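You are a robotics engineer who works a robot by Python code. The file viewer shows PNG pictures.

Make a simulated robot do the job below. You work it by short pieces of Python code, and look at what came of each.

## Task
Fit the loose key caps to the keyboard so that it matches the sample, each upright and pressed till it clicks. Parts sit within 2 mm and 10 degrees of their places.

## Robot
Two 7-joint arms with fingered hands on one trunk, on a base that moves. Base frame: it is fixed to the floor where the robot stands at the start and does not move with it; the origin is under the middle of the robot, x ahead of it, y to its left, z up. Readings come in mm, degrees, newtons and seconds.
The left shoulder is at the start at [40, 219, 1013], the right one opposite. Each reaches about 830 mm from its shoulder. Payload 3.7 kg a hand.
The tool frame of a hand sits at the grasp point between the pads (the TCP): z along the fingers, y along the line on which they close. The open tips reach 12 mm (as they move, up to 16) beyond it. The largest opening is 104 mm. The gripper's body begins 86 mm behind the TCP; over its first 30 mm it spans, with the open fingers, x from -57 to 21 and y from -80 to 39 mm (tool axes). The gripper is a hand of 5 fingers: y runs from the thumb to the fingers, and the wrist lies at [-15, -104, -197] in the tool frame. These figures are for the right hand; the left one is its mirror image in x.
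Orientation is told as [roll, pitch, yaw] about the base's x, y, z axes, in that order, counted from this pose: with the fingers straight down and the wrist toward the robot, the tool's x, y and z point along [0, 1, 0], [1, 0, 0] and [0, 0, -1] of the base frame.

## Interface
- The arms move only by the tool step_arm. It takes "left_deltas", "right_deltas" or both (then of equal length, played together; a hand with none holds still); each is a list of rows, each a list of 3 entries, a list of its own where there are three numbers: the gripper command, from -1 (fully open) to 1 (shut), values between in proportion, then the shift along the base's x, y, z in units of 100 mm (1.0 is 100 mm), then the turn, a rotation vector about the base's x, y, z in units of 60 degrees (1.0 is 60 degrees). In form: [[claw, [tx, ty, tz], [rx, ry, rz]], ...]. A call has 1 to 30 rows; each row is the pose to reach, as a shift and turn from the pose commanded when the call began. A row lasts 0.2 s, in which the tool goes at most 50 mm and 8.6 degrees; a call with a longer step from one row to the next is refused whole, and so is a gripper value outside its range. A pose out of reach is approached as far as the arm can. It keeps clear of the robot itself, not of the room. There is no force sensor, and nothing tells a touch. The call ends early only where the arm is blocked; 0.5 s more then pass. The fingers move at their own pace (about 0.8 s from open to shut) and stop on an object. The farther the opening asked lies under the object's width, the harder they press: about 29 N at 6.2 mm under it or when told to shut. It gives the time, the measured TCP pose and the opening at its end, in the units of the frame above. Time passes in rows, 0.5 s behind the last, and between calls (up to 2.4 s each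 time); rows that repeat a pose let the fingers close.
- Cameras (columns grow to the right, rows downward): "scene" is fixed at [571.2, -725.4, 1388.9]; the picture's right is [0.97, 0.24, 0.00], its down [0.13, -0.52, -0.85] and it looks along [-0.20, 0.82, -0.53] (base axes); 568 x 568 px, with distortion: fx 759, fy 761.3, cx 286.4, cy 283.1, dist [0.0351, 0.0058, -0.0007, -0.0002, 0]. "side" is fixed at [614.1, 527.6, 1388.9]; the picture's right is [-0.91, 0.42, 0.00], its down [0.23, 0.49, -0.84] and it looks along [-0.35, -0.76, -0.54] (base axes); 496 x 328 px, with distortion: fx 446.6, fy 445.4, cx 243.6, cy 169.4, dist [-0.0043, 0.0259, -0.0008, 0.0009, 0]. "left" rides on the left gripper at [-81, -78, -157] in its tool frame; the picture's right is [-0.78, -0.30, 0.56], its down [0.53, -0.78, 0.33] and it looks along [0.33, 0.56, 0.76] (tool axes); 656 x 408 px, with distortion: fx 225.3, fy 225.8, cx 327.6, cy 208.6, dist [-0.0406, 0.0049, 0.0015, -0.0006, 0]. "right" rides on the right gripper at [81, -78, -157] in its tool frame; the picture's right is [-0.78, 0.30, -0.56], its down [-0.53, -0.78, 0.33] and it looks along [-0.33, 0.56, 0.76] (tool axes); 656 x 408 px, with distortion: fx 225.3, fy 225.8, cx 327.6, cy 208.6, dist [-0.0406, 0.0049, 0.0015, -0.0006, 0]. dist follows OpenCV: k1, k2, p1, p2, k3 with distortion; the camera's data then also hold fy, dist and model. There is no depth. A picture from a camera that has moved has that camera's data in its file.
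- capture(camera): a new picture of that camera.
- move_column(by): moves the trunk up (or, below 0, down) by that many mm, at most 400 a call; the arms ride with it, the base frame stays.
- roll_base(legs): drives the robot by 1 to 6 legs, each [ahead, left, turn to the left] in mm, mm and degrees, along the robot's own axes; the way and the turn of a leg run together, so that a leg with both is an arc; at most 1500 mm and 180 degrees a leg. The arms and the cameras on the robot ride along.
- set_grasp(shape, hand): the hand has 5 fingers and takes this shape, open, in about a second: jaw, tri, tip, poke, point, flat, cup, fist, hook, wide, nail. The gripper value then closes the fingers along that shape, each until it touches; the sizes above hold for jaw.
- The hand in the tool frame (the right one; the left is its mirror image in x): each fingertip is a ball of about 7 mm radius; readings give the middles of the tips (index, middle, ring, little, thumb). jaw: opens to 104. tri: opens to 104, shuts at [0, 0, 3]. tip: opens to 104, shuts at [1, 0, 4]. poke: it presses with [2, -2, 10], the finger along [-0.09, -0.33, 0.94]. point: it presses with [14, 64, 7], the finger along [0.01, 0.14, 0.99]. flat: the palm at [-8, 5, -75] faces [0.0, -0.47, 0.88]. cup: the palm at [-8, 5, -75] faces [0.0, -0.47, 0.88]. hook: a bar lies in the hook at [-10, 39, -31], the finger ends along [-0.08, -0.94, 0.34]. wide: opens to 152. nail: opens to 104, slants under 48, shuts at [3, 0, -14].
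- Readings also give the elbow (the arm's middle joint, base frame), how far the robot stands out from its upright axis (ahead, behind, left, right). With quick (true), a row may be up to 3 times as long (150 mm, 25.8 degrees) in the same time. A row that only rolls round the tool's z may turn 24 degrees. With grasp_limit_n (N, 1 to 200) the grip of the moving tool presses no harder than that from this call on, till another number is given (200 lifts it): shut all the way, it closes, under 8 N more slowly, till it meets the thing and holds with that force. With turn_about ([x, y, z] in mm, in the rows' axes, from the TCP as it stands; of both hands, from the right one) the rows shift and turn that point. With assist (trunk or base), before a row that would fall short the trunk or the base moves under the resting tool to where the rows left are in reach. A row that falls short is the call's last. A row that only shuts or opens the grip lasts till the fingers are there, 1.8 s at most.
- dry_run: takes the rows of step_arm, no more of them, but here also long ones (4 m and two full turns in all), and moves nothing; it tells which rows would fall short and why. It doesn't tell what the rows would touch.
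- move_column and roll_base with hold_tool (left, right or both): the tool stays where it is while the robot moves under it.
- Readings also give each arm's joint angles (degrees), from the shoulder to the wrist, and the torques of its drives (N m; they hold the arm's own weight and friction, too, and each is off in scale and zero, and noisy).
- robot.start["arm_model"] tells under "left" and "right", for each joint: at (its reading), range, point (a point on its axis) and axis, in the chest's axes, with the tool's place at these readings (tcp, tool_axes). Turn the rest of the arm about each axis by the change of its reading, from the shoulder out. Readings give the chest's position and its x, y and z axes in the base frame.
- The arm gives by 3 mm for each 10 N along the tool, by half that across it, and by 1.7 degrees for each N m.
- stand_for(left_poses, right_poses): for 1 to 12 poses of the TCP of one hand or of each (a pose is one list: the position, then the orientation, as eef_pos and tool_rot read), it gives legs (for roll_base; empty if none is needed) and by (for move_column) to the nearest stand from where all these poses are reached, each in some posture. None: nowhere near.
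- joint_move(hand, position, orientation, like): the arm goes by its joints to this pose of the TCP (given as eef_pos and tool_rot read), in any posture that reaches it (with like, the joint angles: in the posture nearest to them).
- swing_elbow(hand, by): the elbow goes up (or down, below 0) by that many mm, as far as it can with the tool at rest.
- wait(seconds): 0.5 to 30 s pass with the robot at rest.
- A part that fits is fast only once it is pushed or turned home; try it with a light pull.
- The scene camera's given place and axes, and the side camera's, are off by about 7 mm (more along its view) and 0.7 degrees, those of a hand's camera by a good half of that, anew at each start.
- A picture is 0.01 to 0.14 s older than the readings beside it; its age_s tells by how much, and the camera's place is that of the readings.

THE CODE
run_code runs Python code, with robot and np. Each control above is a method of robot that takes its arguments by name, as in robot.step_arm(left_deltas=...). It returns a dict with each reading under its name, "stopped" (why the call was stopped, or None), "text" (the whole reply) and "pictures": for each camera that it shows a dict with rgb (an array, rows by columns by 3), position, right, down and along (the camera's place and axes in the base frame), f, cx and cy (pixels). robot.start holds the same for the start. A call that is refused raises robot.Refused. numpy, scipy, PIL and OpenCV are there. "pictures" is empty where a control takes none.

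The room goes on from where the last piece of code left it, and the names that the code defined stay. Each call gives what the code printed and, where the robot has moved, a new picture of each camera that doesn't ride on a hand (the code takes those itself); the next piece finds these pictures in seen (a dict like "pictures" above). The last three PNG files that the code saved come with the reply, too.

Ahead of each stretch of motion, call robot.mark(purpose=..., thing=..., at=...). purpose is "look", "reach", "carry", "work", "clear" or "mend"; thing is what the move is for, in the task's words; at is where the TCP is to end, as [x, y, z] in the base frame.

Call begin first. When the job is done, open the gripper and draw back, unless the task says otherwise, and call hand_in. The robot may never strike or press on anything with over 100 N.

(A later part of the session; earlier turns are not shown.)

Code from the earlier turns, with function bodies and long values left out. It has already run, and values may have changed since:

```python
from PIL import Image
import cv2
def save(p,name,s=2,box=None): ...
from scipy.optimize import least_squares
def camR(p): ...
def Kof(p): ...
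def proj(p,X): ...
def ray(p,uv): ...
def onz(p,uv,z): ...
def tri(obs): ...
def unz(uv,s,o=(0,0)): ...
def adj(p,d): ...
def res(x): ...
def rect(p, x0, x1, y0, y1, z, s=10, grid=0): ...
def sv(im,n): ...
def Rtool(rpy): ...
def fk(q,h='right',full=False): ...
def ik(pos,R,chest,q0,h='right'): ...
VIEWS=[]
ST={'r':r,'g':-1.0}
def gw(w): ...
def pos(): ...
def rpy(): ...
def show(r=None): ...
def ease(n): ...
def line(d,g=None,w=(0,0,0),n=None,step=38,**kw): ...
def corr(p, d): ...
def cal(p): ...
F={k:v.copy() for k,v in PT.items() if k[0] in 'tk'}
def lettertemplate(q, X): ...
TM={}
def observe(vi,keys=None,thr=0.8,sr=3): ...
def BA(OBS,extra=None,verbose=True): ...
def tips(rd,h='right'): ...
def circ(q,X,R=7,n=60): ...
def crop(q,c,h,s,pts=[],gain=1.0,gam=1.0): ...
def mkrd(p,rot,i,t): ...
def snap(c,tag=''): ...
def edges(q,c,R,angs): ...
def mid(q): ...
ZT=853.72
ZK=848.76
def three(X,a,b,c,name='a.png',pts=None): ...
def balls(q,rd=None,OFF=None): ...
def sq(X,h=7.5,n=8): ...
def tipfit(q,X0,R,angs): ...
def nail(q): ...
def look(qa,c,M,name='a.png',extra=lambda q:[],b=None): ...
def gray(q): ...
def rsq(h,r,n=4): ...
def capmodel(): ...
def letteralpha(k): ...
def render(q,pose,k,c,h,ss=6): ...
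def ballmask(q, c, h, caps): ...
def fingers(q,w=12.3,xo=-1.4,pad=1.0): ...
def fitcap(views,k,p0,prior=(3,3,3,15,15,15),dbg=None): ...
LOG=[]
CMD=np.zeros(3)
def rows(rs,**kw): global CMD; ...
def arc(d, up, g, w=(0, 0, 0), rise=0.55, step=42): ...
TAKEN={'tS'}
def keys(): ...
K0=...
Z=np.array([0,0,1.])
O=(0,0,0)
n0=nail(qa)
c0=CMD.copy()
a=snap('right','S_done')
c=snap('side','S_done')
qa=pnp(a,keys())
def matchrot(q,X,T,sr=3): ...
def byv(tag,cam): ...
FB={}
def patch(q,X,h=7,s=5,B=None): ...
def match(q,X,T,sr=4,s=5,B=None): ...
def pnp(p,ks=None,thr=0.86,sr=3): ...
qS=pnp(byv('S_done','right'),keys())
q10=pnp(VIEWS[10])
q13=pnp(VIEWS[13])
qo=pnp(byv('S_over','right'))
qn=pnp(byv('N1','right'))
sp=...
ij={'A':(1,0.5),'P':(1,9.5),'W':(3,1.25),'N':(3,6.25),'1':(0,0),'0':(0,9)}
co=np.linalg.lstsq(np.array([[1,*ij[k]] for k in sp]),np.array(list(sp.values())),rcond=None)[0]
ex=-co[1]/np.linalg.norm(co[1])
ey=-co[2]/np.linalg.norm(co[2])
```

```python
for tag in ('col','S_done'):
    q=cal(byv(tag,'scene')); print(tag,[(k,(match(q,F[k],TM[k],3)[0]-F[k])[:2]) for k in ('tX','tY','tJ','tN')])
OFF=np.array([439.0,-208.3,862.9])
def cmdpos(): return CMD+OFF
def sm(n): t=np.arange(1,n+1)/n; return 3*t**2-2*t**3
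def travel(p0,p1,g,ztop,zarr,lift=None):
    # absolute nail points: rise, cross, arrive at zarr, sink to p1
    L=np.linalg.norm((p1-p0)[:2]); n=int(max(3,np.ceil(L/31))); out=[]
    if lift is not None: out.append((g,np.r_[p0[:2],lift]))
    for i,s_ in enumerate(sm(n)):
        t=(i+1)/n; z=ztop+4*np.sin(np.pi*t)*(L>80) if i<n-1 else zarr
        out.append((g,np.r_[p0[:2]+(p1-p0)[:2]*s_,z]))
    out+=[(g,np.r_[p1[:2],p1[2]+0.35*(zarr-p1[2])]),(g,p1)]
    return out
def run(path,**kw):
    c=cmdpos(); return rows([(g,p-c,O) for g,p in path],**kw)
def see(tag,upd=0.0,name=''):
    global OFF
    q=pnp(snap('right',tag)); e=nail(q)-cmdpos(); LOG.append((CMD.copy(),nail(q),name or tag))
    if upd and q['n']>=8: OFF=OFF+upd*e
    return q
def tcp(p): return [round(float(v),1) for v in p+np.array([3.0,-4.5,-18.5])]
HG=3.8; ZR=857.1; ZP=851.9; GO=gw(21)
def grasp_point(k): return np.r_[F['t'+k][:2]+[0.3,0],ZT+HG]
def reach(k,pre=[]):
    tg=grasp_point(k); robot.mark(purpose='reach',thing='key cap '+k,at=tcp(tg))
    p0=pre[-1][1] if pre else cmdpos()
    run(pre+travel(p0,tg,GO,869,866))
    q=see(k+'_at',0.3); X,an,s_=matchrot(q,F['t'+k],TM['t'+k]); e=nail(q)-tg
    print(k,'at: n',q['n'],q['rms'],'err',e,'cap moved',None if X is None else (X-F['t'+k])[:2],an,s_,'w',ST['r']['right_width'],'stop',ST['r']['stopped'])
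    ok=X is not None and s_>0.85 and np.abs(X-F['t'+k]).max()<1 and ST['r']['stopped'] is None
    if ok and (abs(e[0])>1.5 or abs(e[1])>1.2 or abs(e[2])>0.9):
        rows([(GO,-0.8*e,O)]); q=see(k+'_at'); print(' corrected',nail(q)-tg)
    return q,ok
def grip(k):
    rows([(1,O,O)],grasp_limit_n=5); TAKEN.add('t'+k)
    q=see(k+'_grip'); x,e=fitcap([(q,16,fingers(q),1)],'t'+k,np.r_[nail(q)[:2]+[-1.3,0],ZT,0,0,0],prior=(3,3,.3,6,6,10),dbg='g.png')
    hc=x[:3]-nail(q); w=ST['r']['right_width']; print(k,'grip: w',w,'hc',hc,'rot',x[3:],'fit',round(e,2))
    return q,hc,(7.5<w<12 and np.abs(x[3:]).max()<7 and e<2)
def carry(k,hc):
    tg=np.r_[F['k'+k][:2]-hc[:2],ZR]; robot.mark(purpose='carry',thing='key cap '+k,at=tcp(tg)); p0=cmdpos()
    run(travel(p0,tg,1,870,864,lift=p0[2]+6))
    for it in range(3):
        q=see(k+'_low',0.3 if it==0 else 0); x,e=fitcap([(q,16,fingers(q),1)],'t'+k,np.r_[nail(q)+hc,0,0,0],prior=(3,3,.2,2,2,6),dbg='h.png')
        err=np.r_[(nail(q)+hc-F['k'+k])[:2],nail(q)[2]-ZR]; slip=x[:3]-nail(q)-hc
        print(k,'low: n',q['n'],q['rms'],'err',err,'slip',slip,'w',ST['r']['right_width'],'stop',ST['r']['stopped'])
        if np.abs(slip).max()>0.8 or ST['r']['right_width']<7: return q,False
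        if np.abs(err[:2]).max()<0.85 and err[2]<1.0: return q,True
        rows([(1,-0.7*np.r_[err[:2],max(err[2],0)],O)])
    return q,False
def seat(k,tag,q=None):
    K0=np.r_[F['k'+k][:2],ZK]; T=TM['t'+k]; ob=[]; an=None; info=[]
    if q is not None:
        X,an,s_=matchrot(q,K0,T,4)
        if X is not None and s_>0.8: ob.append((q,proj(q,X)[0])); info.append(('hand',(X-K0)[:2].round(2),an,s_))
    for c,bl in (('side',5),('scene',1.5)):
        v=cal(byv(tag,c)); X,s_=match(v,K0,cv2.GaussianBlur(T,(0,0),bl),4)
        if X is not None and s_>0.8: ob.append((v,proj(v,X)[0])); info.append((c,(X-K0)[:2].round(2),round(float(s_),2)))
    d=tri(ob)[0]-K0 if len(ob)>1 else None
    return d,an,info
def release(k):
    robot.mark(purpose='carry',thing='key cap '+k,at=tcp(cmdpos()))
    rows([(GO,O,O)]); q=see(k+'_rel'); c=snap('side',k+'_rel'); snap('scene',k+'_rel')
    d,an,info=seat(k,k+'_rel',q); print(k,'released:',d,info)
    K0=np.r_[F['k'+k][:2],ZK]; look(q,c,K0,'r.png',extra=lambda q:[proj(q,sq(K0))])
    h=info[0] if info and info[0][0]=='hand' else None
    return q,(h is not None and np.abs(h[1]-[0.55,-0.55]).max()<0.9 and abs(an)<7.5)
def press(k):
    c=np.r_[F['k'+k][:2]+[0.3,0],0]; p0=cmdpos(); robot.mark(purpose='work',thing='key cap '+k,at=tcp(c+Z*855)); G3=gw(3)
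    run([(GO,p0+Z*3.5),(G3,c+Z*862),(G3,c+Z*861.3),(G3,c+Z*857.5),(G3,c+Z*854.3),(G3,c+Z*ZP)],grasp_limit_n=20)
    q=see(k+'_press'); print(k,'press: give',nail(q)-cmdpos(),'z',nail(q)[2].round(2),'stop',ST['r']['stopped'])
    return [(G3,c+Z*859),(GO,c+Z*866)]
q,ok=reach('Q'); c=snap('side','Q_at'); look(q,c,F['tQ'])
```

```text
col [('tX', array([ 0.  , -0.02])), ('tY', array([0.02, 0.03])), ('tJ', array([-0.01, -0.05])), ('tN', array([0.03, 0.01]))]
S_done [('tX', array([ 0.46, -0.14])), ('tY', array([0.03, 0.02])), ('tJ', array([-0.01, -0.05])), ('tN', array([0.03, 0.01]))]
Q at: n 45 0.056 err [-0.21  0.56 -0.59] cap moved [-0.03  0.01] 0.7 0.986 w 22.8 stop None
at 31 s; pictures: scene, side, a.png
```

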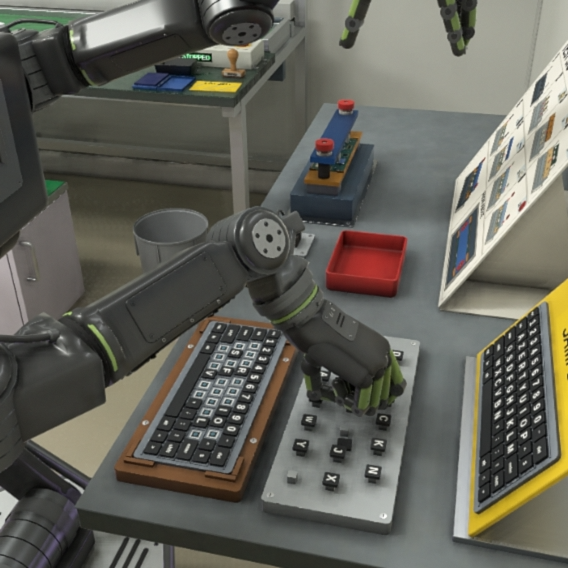

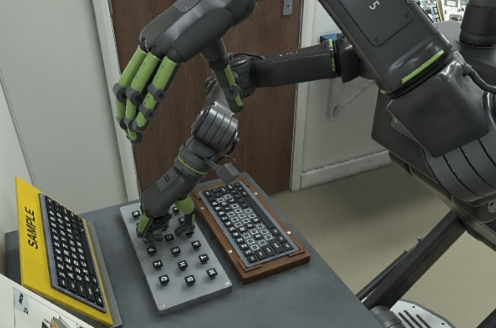

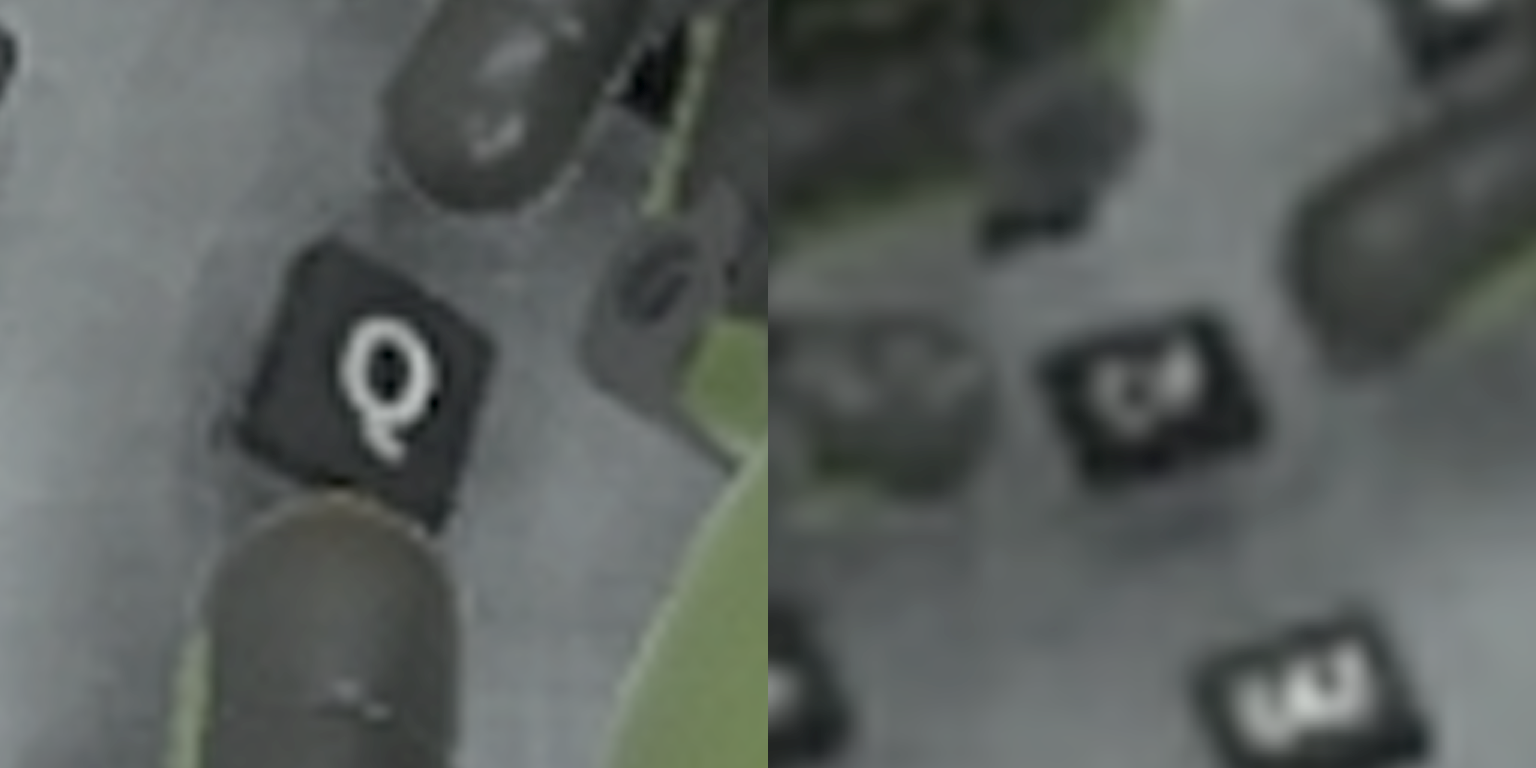

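```python
q,hc,ok=grip('Q')
if ok:
    q,ok=carry('Q',hc)
if ok:
    q,ok=release('Q')
print(ok)
v=cal(snap('scene','chk')); print([(k,(match(v,F[k],TM[k],3)[0]-F[k])[:2]) for k in ('tG','tP','tC')])
```

```text
Q grip: w 9.5 hc [-1.4  -0.42 -3.74] rot [ 0.15  0.37 -1.51] fit 0.65
Q low: n 52 0.05 err [ 0.31 -0.48  0.66] slip [-0.51  0.33 -0.  ] w 9.3 stop None
Q released: [-0.13 -0.22  0.91] [('hand', array([ 0.34, -0.75]), 5.1, 0.973), ('side', array([-0.62, -1.06]), 0.88)]
True
[('tG', array([-0.12,  0.07])), ('tP', array([-0.01, -0.01])), ('tC', array([-0.01,  0.01]))]
at 35 s; pictures: scene, side, g.png, h.png, r.png
```

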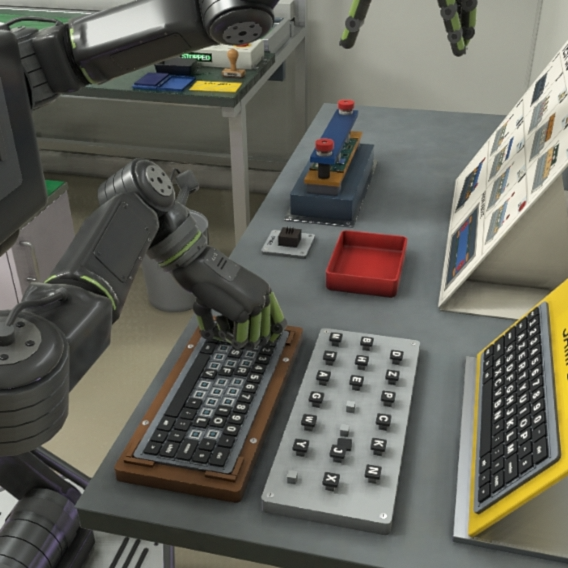

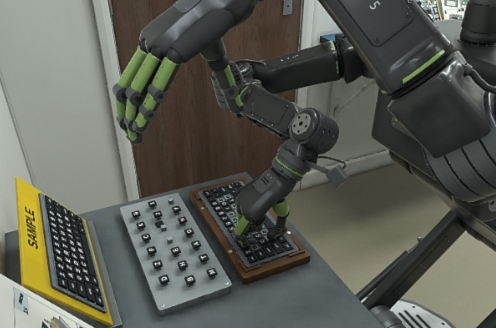

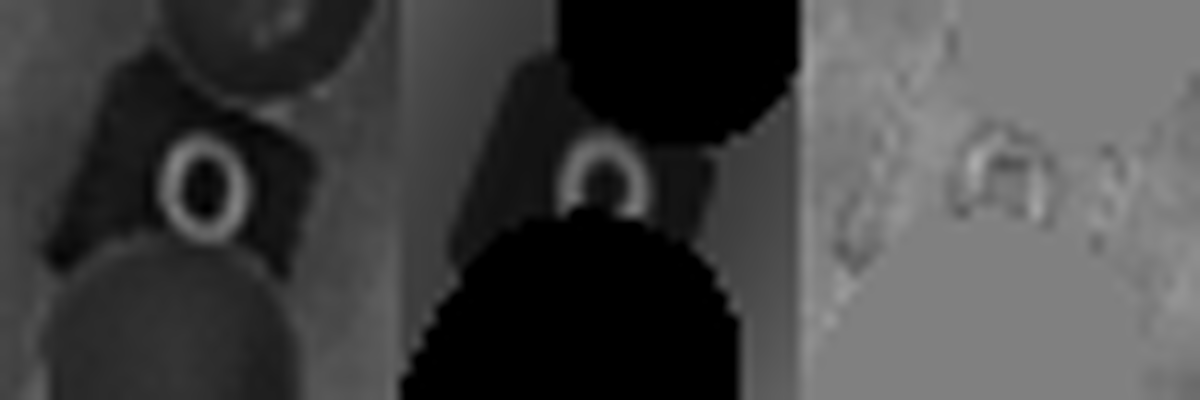

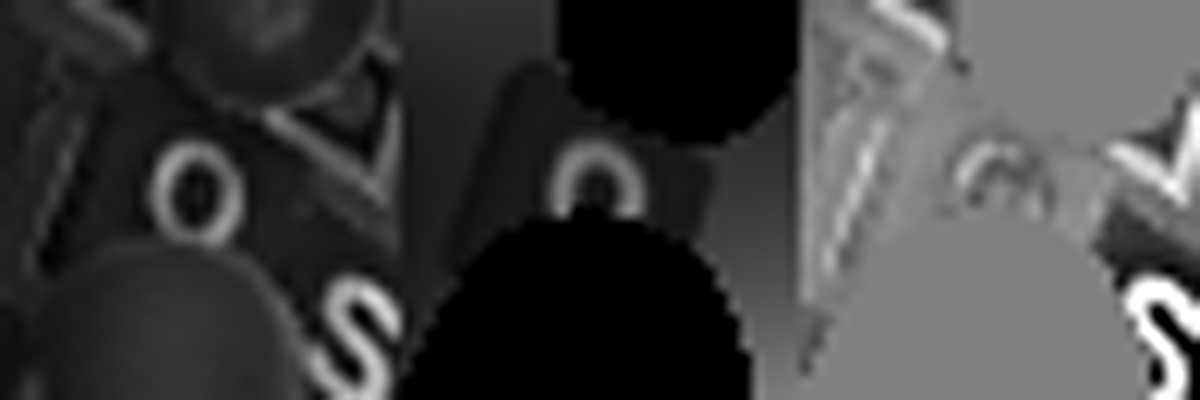

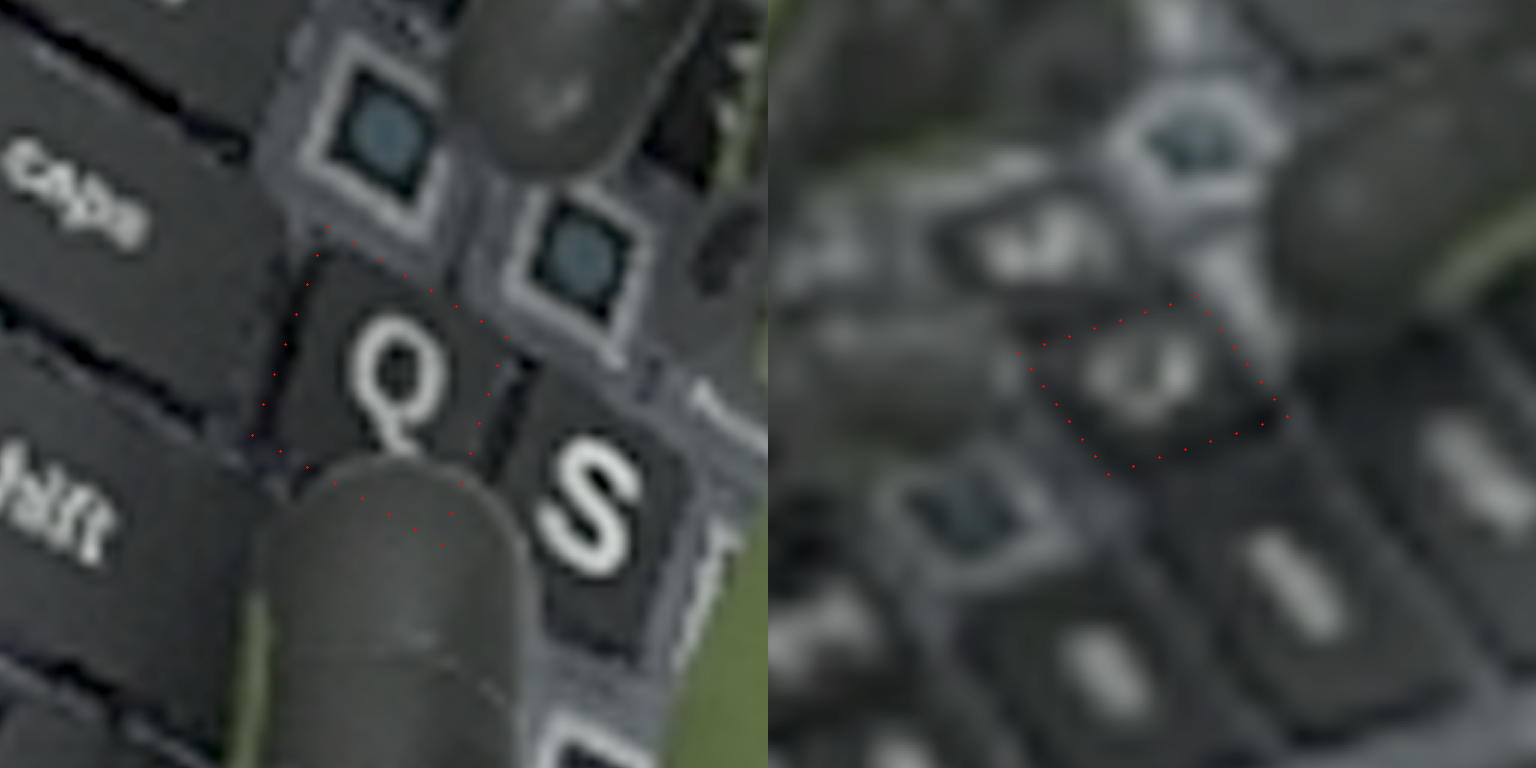

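```python
DONE=['S']; TAKEN.add('kS')
def verify(tag,ks,q=None):
    snap('side',tag); snap('scene',tag)
    for k in ks:
        d,an,info=seat(k,tag,q); print('  seat',k,d,info)
pre=press('Q'); TAKEN.add('kQ'); DONE.append('Q')
q,ok=reach('H',pre); print(ok); verify('H_at',['S','Q'],q)
sv(np.vstack([rect(cal(byv('H_at','scene')),298,372,-75,25,ZK,9,10),rect(q,298,372,-75,25,ZK,9,10)]),'a.png')
```

```text
Q press: give [ 0.65 -0.34  1.23] z 853.13 stop None
H at: n 42 0.059 err [-0.1  -0.58  0.06] cap moved [0.02 0.04] 0.3 0.983 w 21.2 stop None
True
  seat S [ 0.17 -0.05  0.06] [('side', array([ 0.14, -0.11]), 0.92), ('scene', array([0.15, 0.03]), 0.9)]
  seat Q [-0.34 -0.56  1.3 ] [('side', array([-1.17, -1.91]), 0.88), ('scene', array([-0.79,  1.05]), 0.86)]
at 40 s; pictures: scene, side, a.png
```

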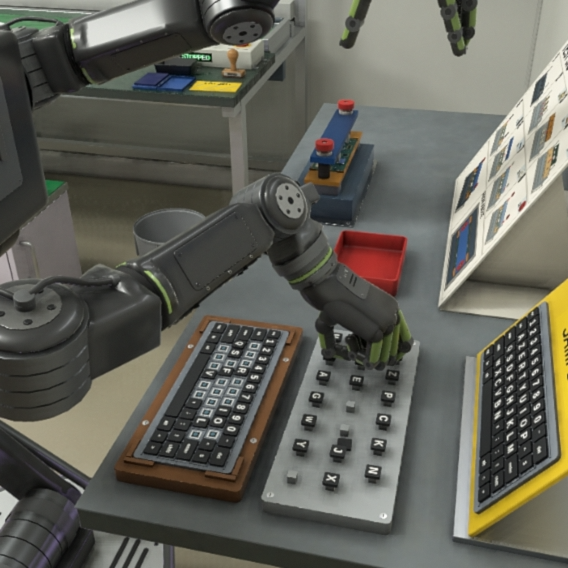

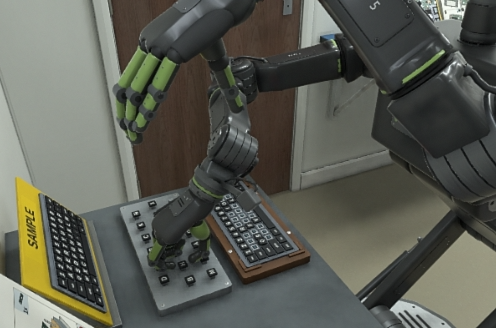

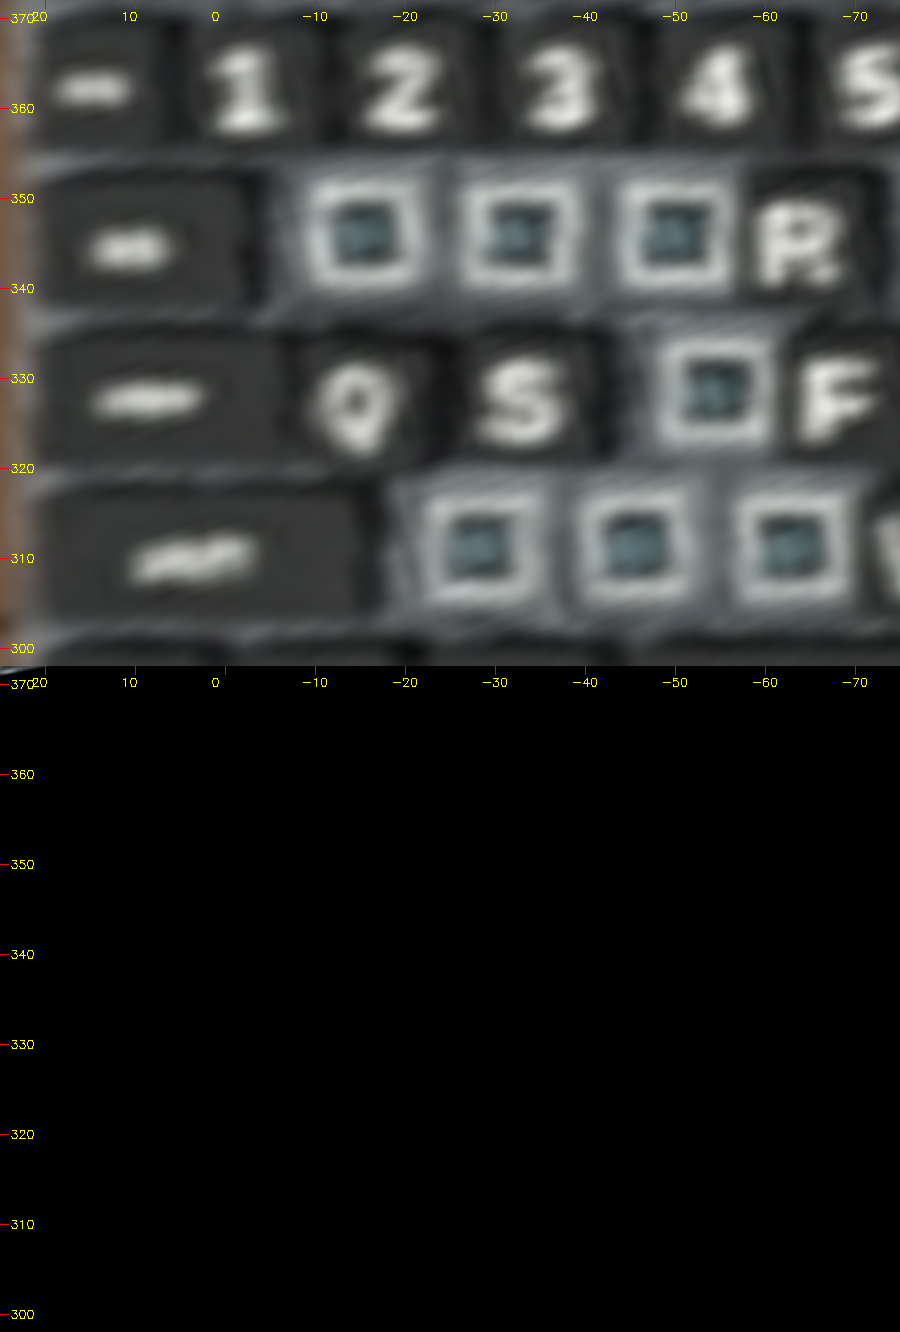

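```python
for t in ('S_p1','S_p2','S_p3','Q_press'):
    rd=byv(t,'right')['rd']; print(t,rd['right_width'],rd['right_fingertips'][0],rd['right_fingertips'][4],rd['right_joint torques'])
sv(np.hstack([crop(byv(t,'right'),(325,250),30,8,gam=0.6) for t in ('S_p2','S_p3','Q_press')]),'a.png')
q,hc,ok=grip('H')
ZR=856.0
if ok: q,ok=carry('H',hc)
if ok: q,ok=release('H')
print(ok)
Image.open('a.png').save('a2.png')
```

```text
S_p1 4.5 [4.0, 5.5, -15.3] [2.8, -10.1, -16.2] [11.91, 0.91, 5.47, 1.09, -0.81, -0.03, -0.1]
S_p2 2.7 [3.4, 6.1, -14.8] [2.5, -7.6, -16.4] [10.84, 0.46, 4.34, 0.61, -0.26, 0.05, -0.09]
S_p3 4.2 [2.6, 7.9, -12.8] [1.9, -9.8, -14.5] [9.13, 0.44, 2.62, -0.17, 0.14, 0.11, -0.17]
Q_press 2.1 [7.2, 3.3, -17.2] [3.0, -6.6, -17.5] [11.32, 0.36, 4.83, 0.94, -0.47, 0.06, 0.0]
H grip: w 9.1 hc [-0.51  0.86 -4.46] rot [-2.18  5.05 -0.88] fit 0.93
H low: n 65 0.07 err [ 0.5  -0.72  0.56] slip [-1.75  0.67 -0.01] w 8.9 stop None
False
at 44 s; pictures: scene, side, g.png, h.png, a2.png
```

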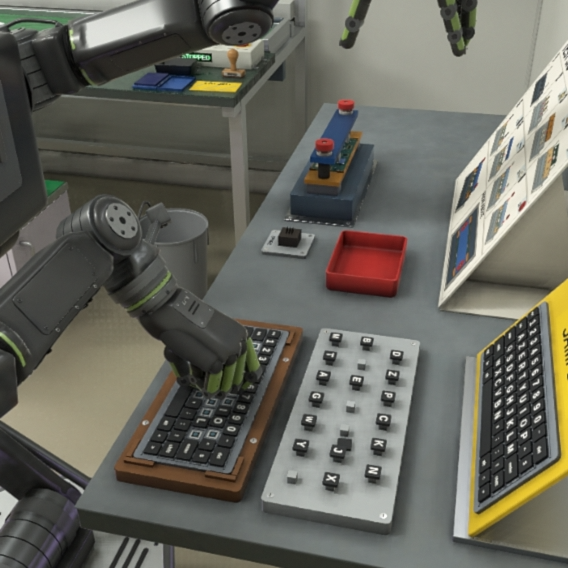

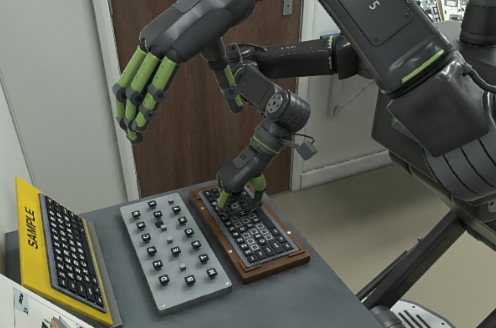

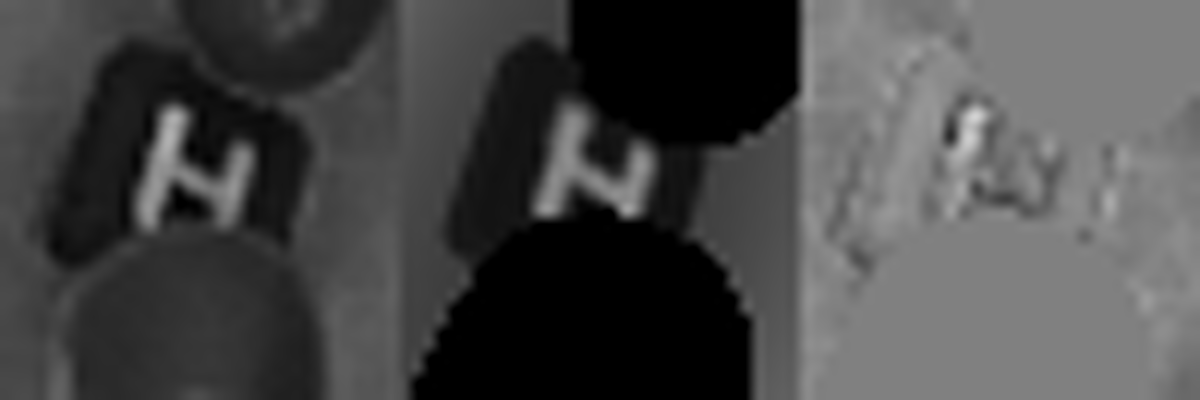

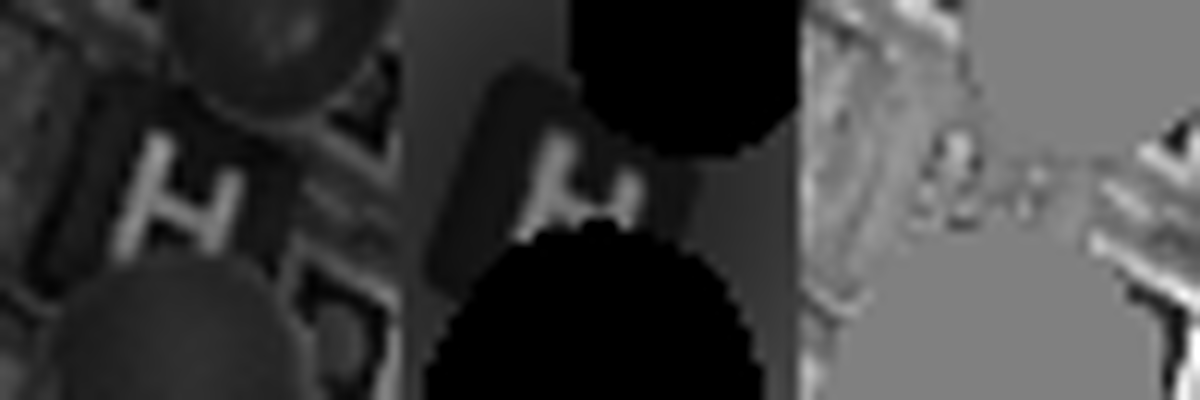

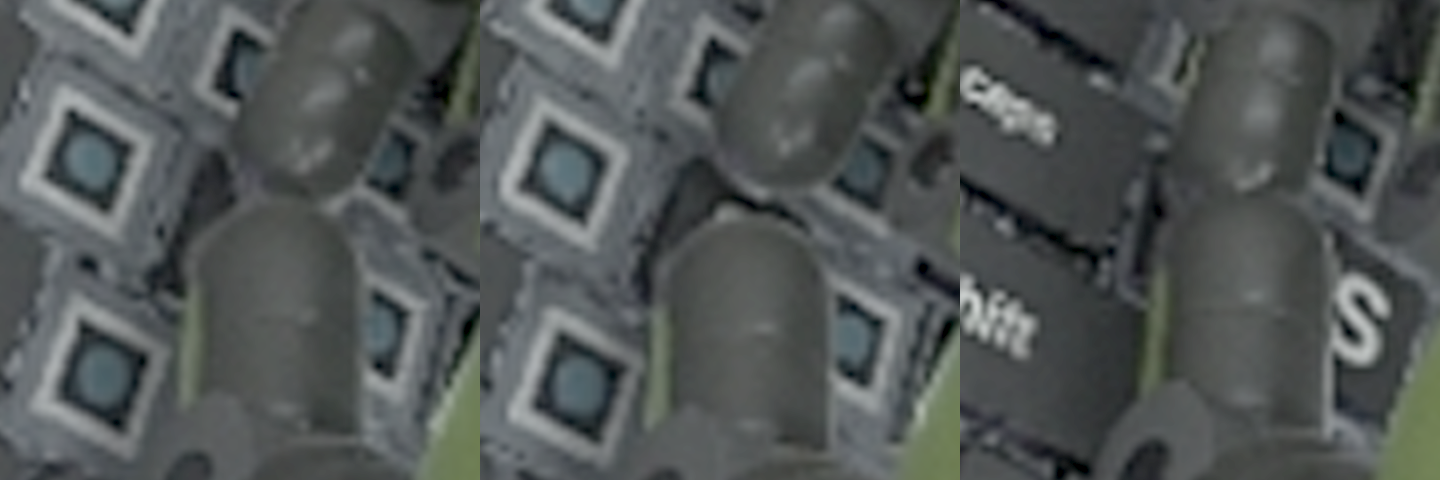

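```python
c=snap('side','H_low'); print(ST['r']['right_fingertips'],byv('H_grip','right')['rd']['right_fingertips'])
for hz in (-4.0,-5.5):
    x,e=fitcap([(q,16,fingers(q,xo=-2),1),(cal(c),6,fingers(q,xo=-2,pad=-0.5),1)],'tH',np.r_[nail(q)+[-2,1,hz],0,0,0],prior=(3,3,2,4,4,6),dbg='b.png'); print(x,x[:3]-nail(q),x[:3]-F['kH'],e)
look(q,c,x[:3],extra=lambda q:[proj(q,sq(x[:3]))])
sv(np.hstack([crop(byv(t,'right'),(325,250),24,8,gam=0.6) for t in ('S_low2','Q_low','H_grip','H_low')]),'c.png')
```

```text
[[3.8, 10.2, -13.1], [-8.0, -3.0, -57.9], [-25.0, -4.5, -64.3], [-37.2, -6.0, -69.8], [2.9, -14.9, -14.2]] [[3.7, 10.5, -12.9], [-8.3, -3.8, -51.1], [-24.7, -6.7, -59.3], [-36.2, -7.8, -64.7], [3.6, -13.6, -15.3]]
[ 326.19 -102.74  852.13   -3.84   -1.65   -0.13] [-2.25  1.56 -4.43] [-1.24 -0.01  6.44] 1.71229721232739
[ 326.2  -102.75  852.11   -3.68   -1.27   -0.27] [-2.24  1.55 -4.45] [-1.23 -0.03  6.42] 1.6325157394305463
at 44 s; pictures: b.png, a.png, c.png
```

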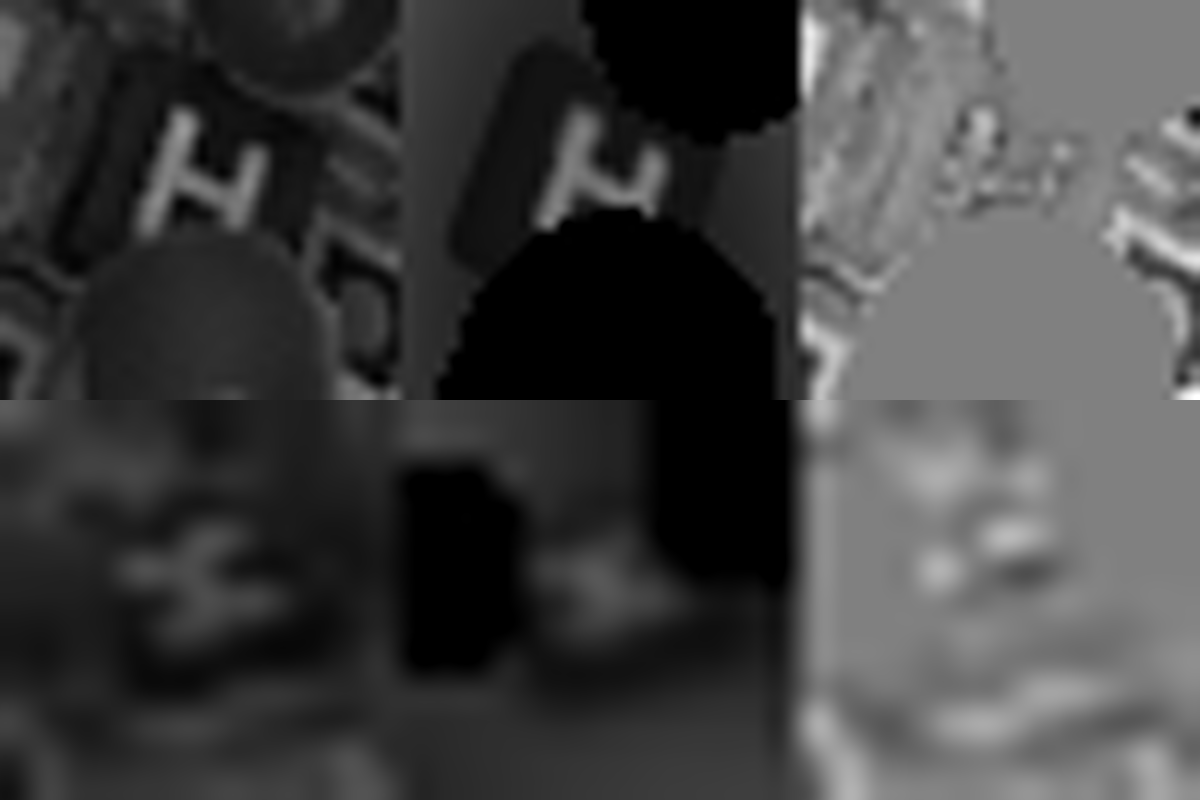

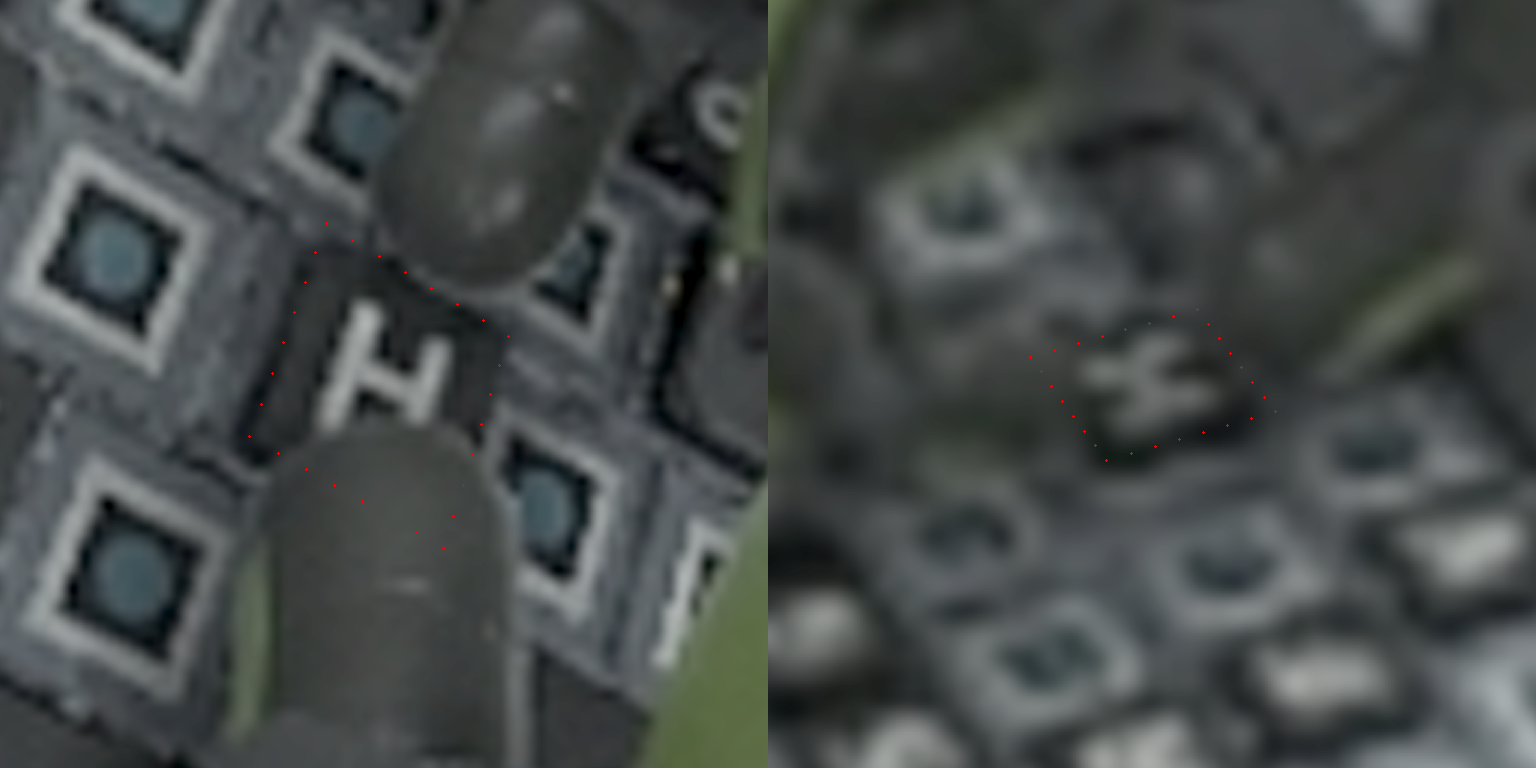

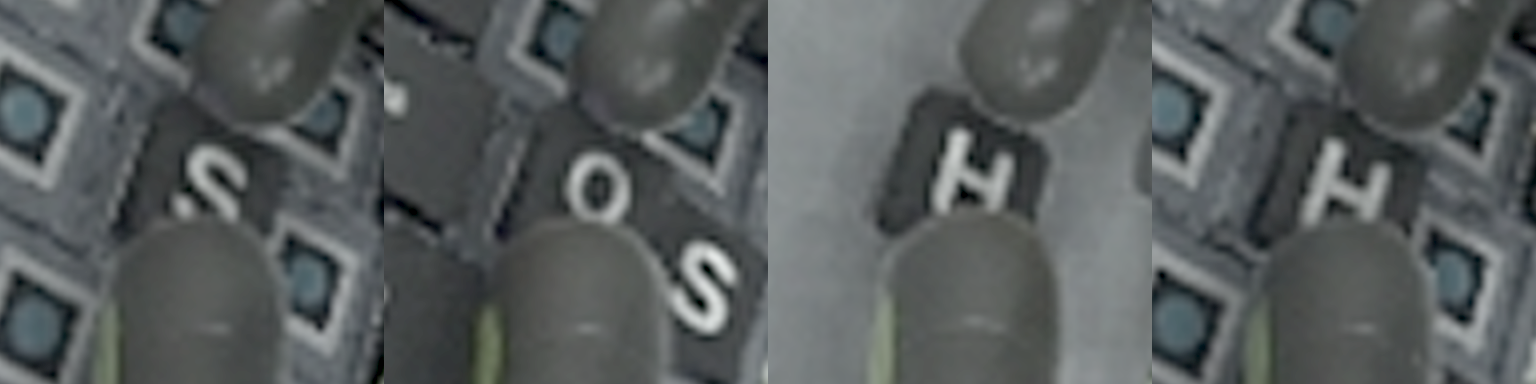

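```python
rows([(1,(1.1,0,-0.8),O)])
q,ok=release('H'); print(ok)
ZP=849.8; WP=6
def press(k,pre=None,xy=None):
    c=np.r_[(F['k'+k][:2] if xy is None else xy)+[0.4,-0.8],0]; p0=cmdpos(); robot.mark(purpose='work',thing='key cap '+k,at=tcp(c+Z*855)); G3=gw(WP)
    path=pre if pre is not None else [(GO,np.r_[p0[:2],860.3]),(G3,c+Z*862),(G3,c+Z*861.3)]
    run(path+[(G3,c+Z*857.5),(G3,c+Z*854.5),(G3,c+Z*852),(G3,c+Z*ZP)],grasp_limit_n=20)
    q=see(k+'_press'); f=ST['r']['right_fingertips']; print(k,'press: give',nail(q)-cmdpos(),'z',nail(q)[2].round(2),'w',ST['r']['right_width'],f[0],f[4],'stop',ST['r']['stopped'])
    c_=snap('side',k+'_press'); K0=np.r_[F['k'+k][:2],ZK]; look(q,c_,K0,'p.png',extra=lambda q:[proj(q,sq(K0))])
    return [(G3,c+Z*858),(GO,c+Z*866)]
if ok: pre=press('H')
```

```text
H released: [0.14 0.19 1.27] [('hand', array([ 0.82, -0.54]), -1.3, 0.979), ('side', array([-0.55, -1.18]), 0.84)]
True
H press: give [1.37 0.45 3.11] z 852.91 w 3.7 [4.5, 4.9, -17.0] [2.4, -7.4, -18.3] stop None
at 47 s; pictures: scene, side, r.png, p.png
```

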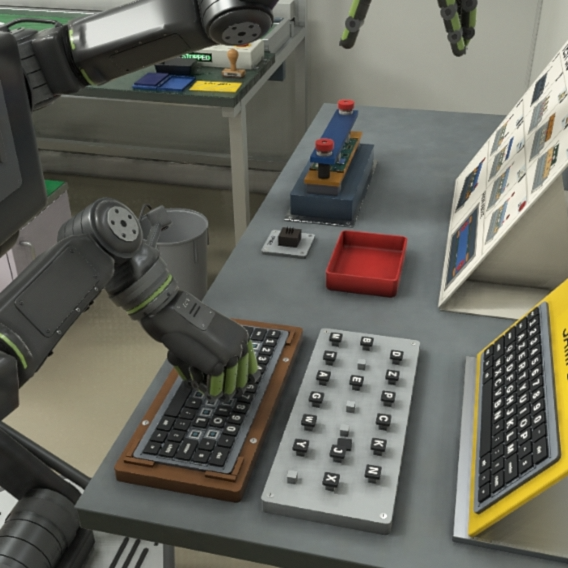

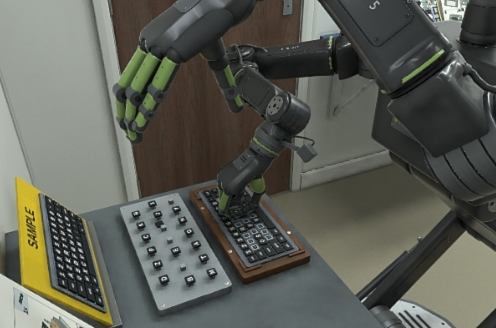

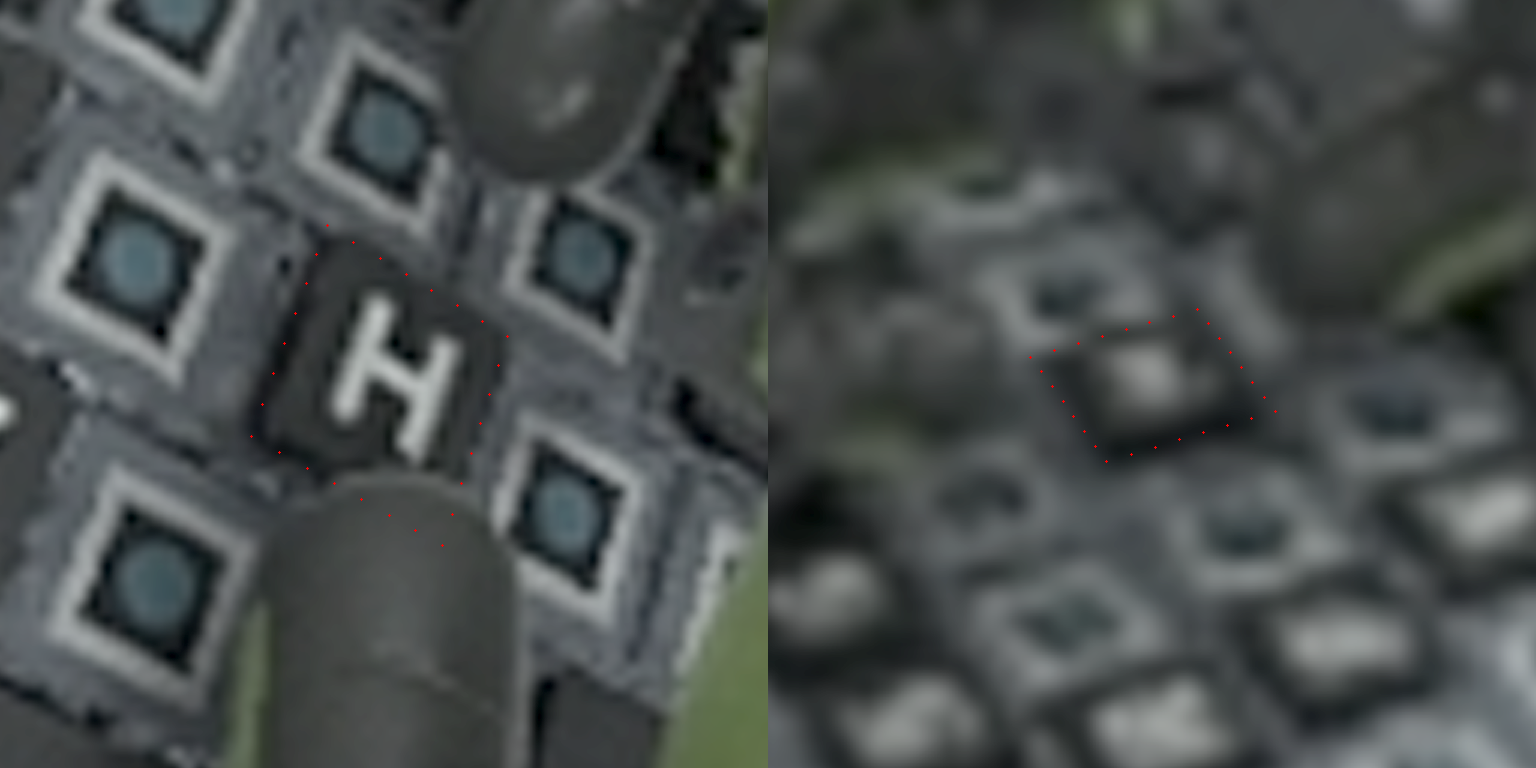

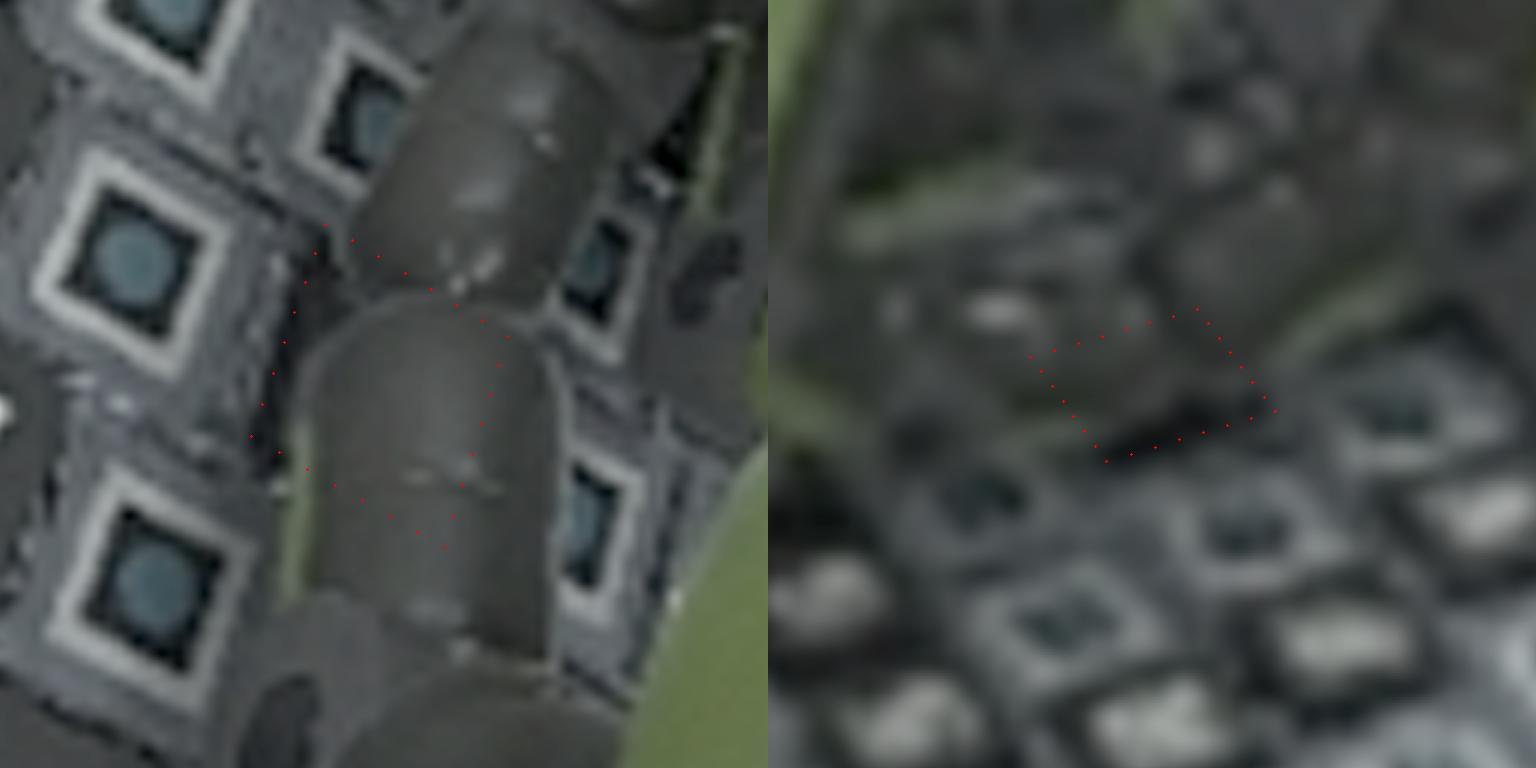

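```python
q1=pnp(byv('H_press','right'))
q=see('H_press2'); print(nail(q)-cmdpos(),nail(q))
K0=np.r_[F['kH'][:2],ZK]
sv(np.hstack([crop(qq,proj(qq,K0)[0],32,12,[proj(qq,sq(K0))],gam=0.6) for qq in (q1,q)]),'b.png')
print(robot.capture(camera='right')['text'])
```

```text
[1.37 0.45 3.1 ] [ 329.2  -103.08  852.9 ]
taken
at 47 s; pictures: b.png
```

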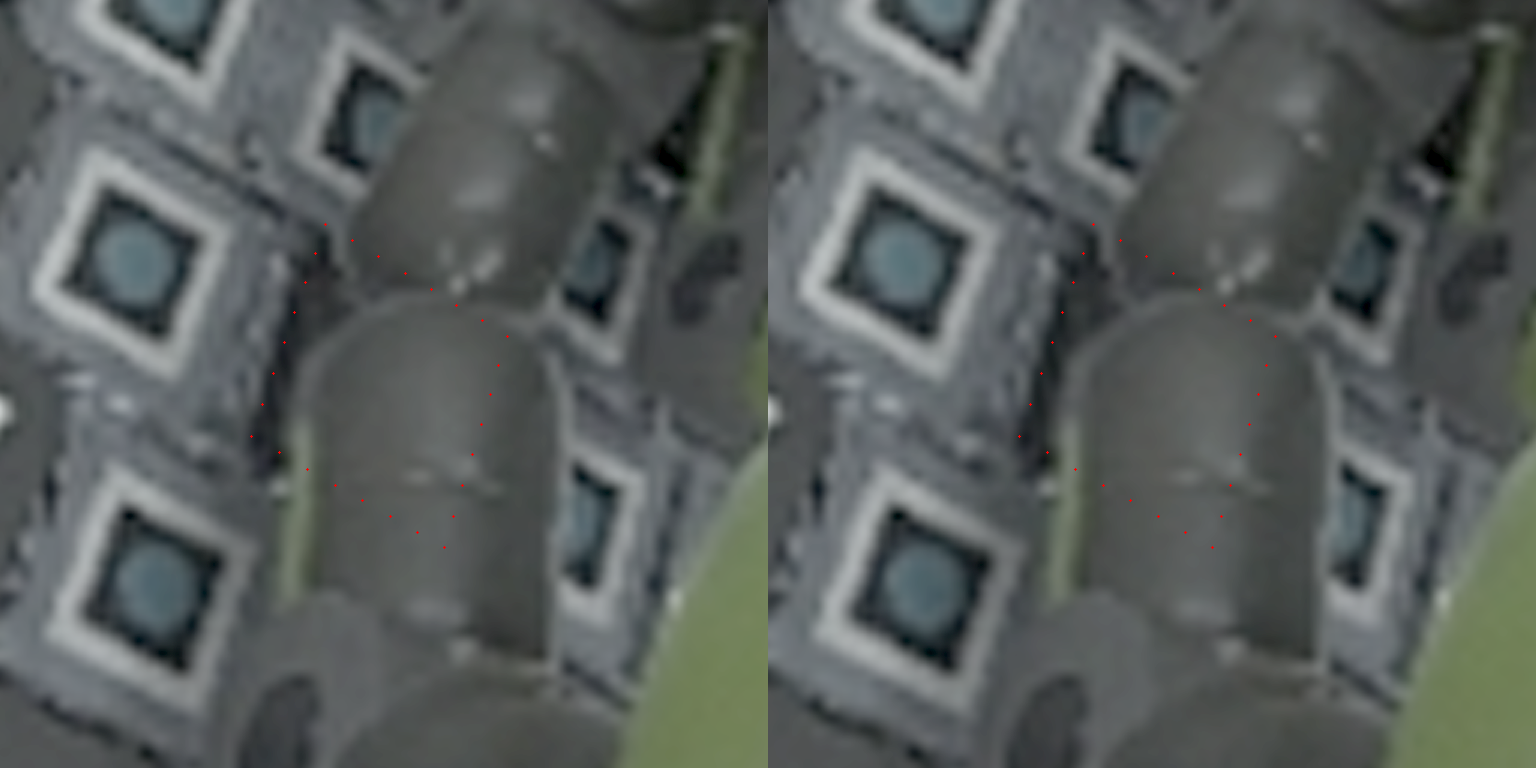

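```python
def edgeim(tag,k):
    q=pnp(byv(tag,'right')); c=F['k'+k]; im=rect(q,c[0]-10,c[0]+10,c[1]+0,c[1]+14,845.8,14)
    im=(255*(im/255.)**0.6).astype(np.uint8); u=int((14-7.4)*14); im[::8,u]=(255,0,0); cv2.putText(im,tag,(2,14),0,0.5,(255,255,0),1); return im
sv(np.vstack([np.hstack([edgeim(t,'S') for t in ('S_rel','S_p1','S_p2','S_p3','S_done')]),np.hstack([edgeim('H_rel','H'),edgeim('H_press','H'),edgeim('H_press2','H'),edgeim('Q_rel','Q'),edgeim('Q_press','Q')])]),'a.png')
print(ST['r']['right_joint torques'],byv('H_rel','right')['rd']['right_joint torques'],ST['r']['right_tool_rot'])
```

```text
[9.36, 0.7, 3.7, 1.0, -0.29, 0.18, -0.08] [11.63, 0.97, 5.65, 0.93, -0.79, 0.02, -0.02] [0.1, -0.1, 0.0]
at 47 s; pictures: a.png
```

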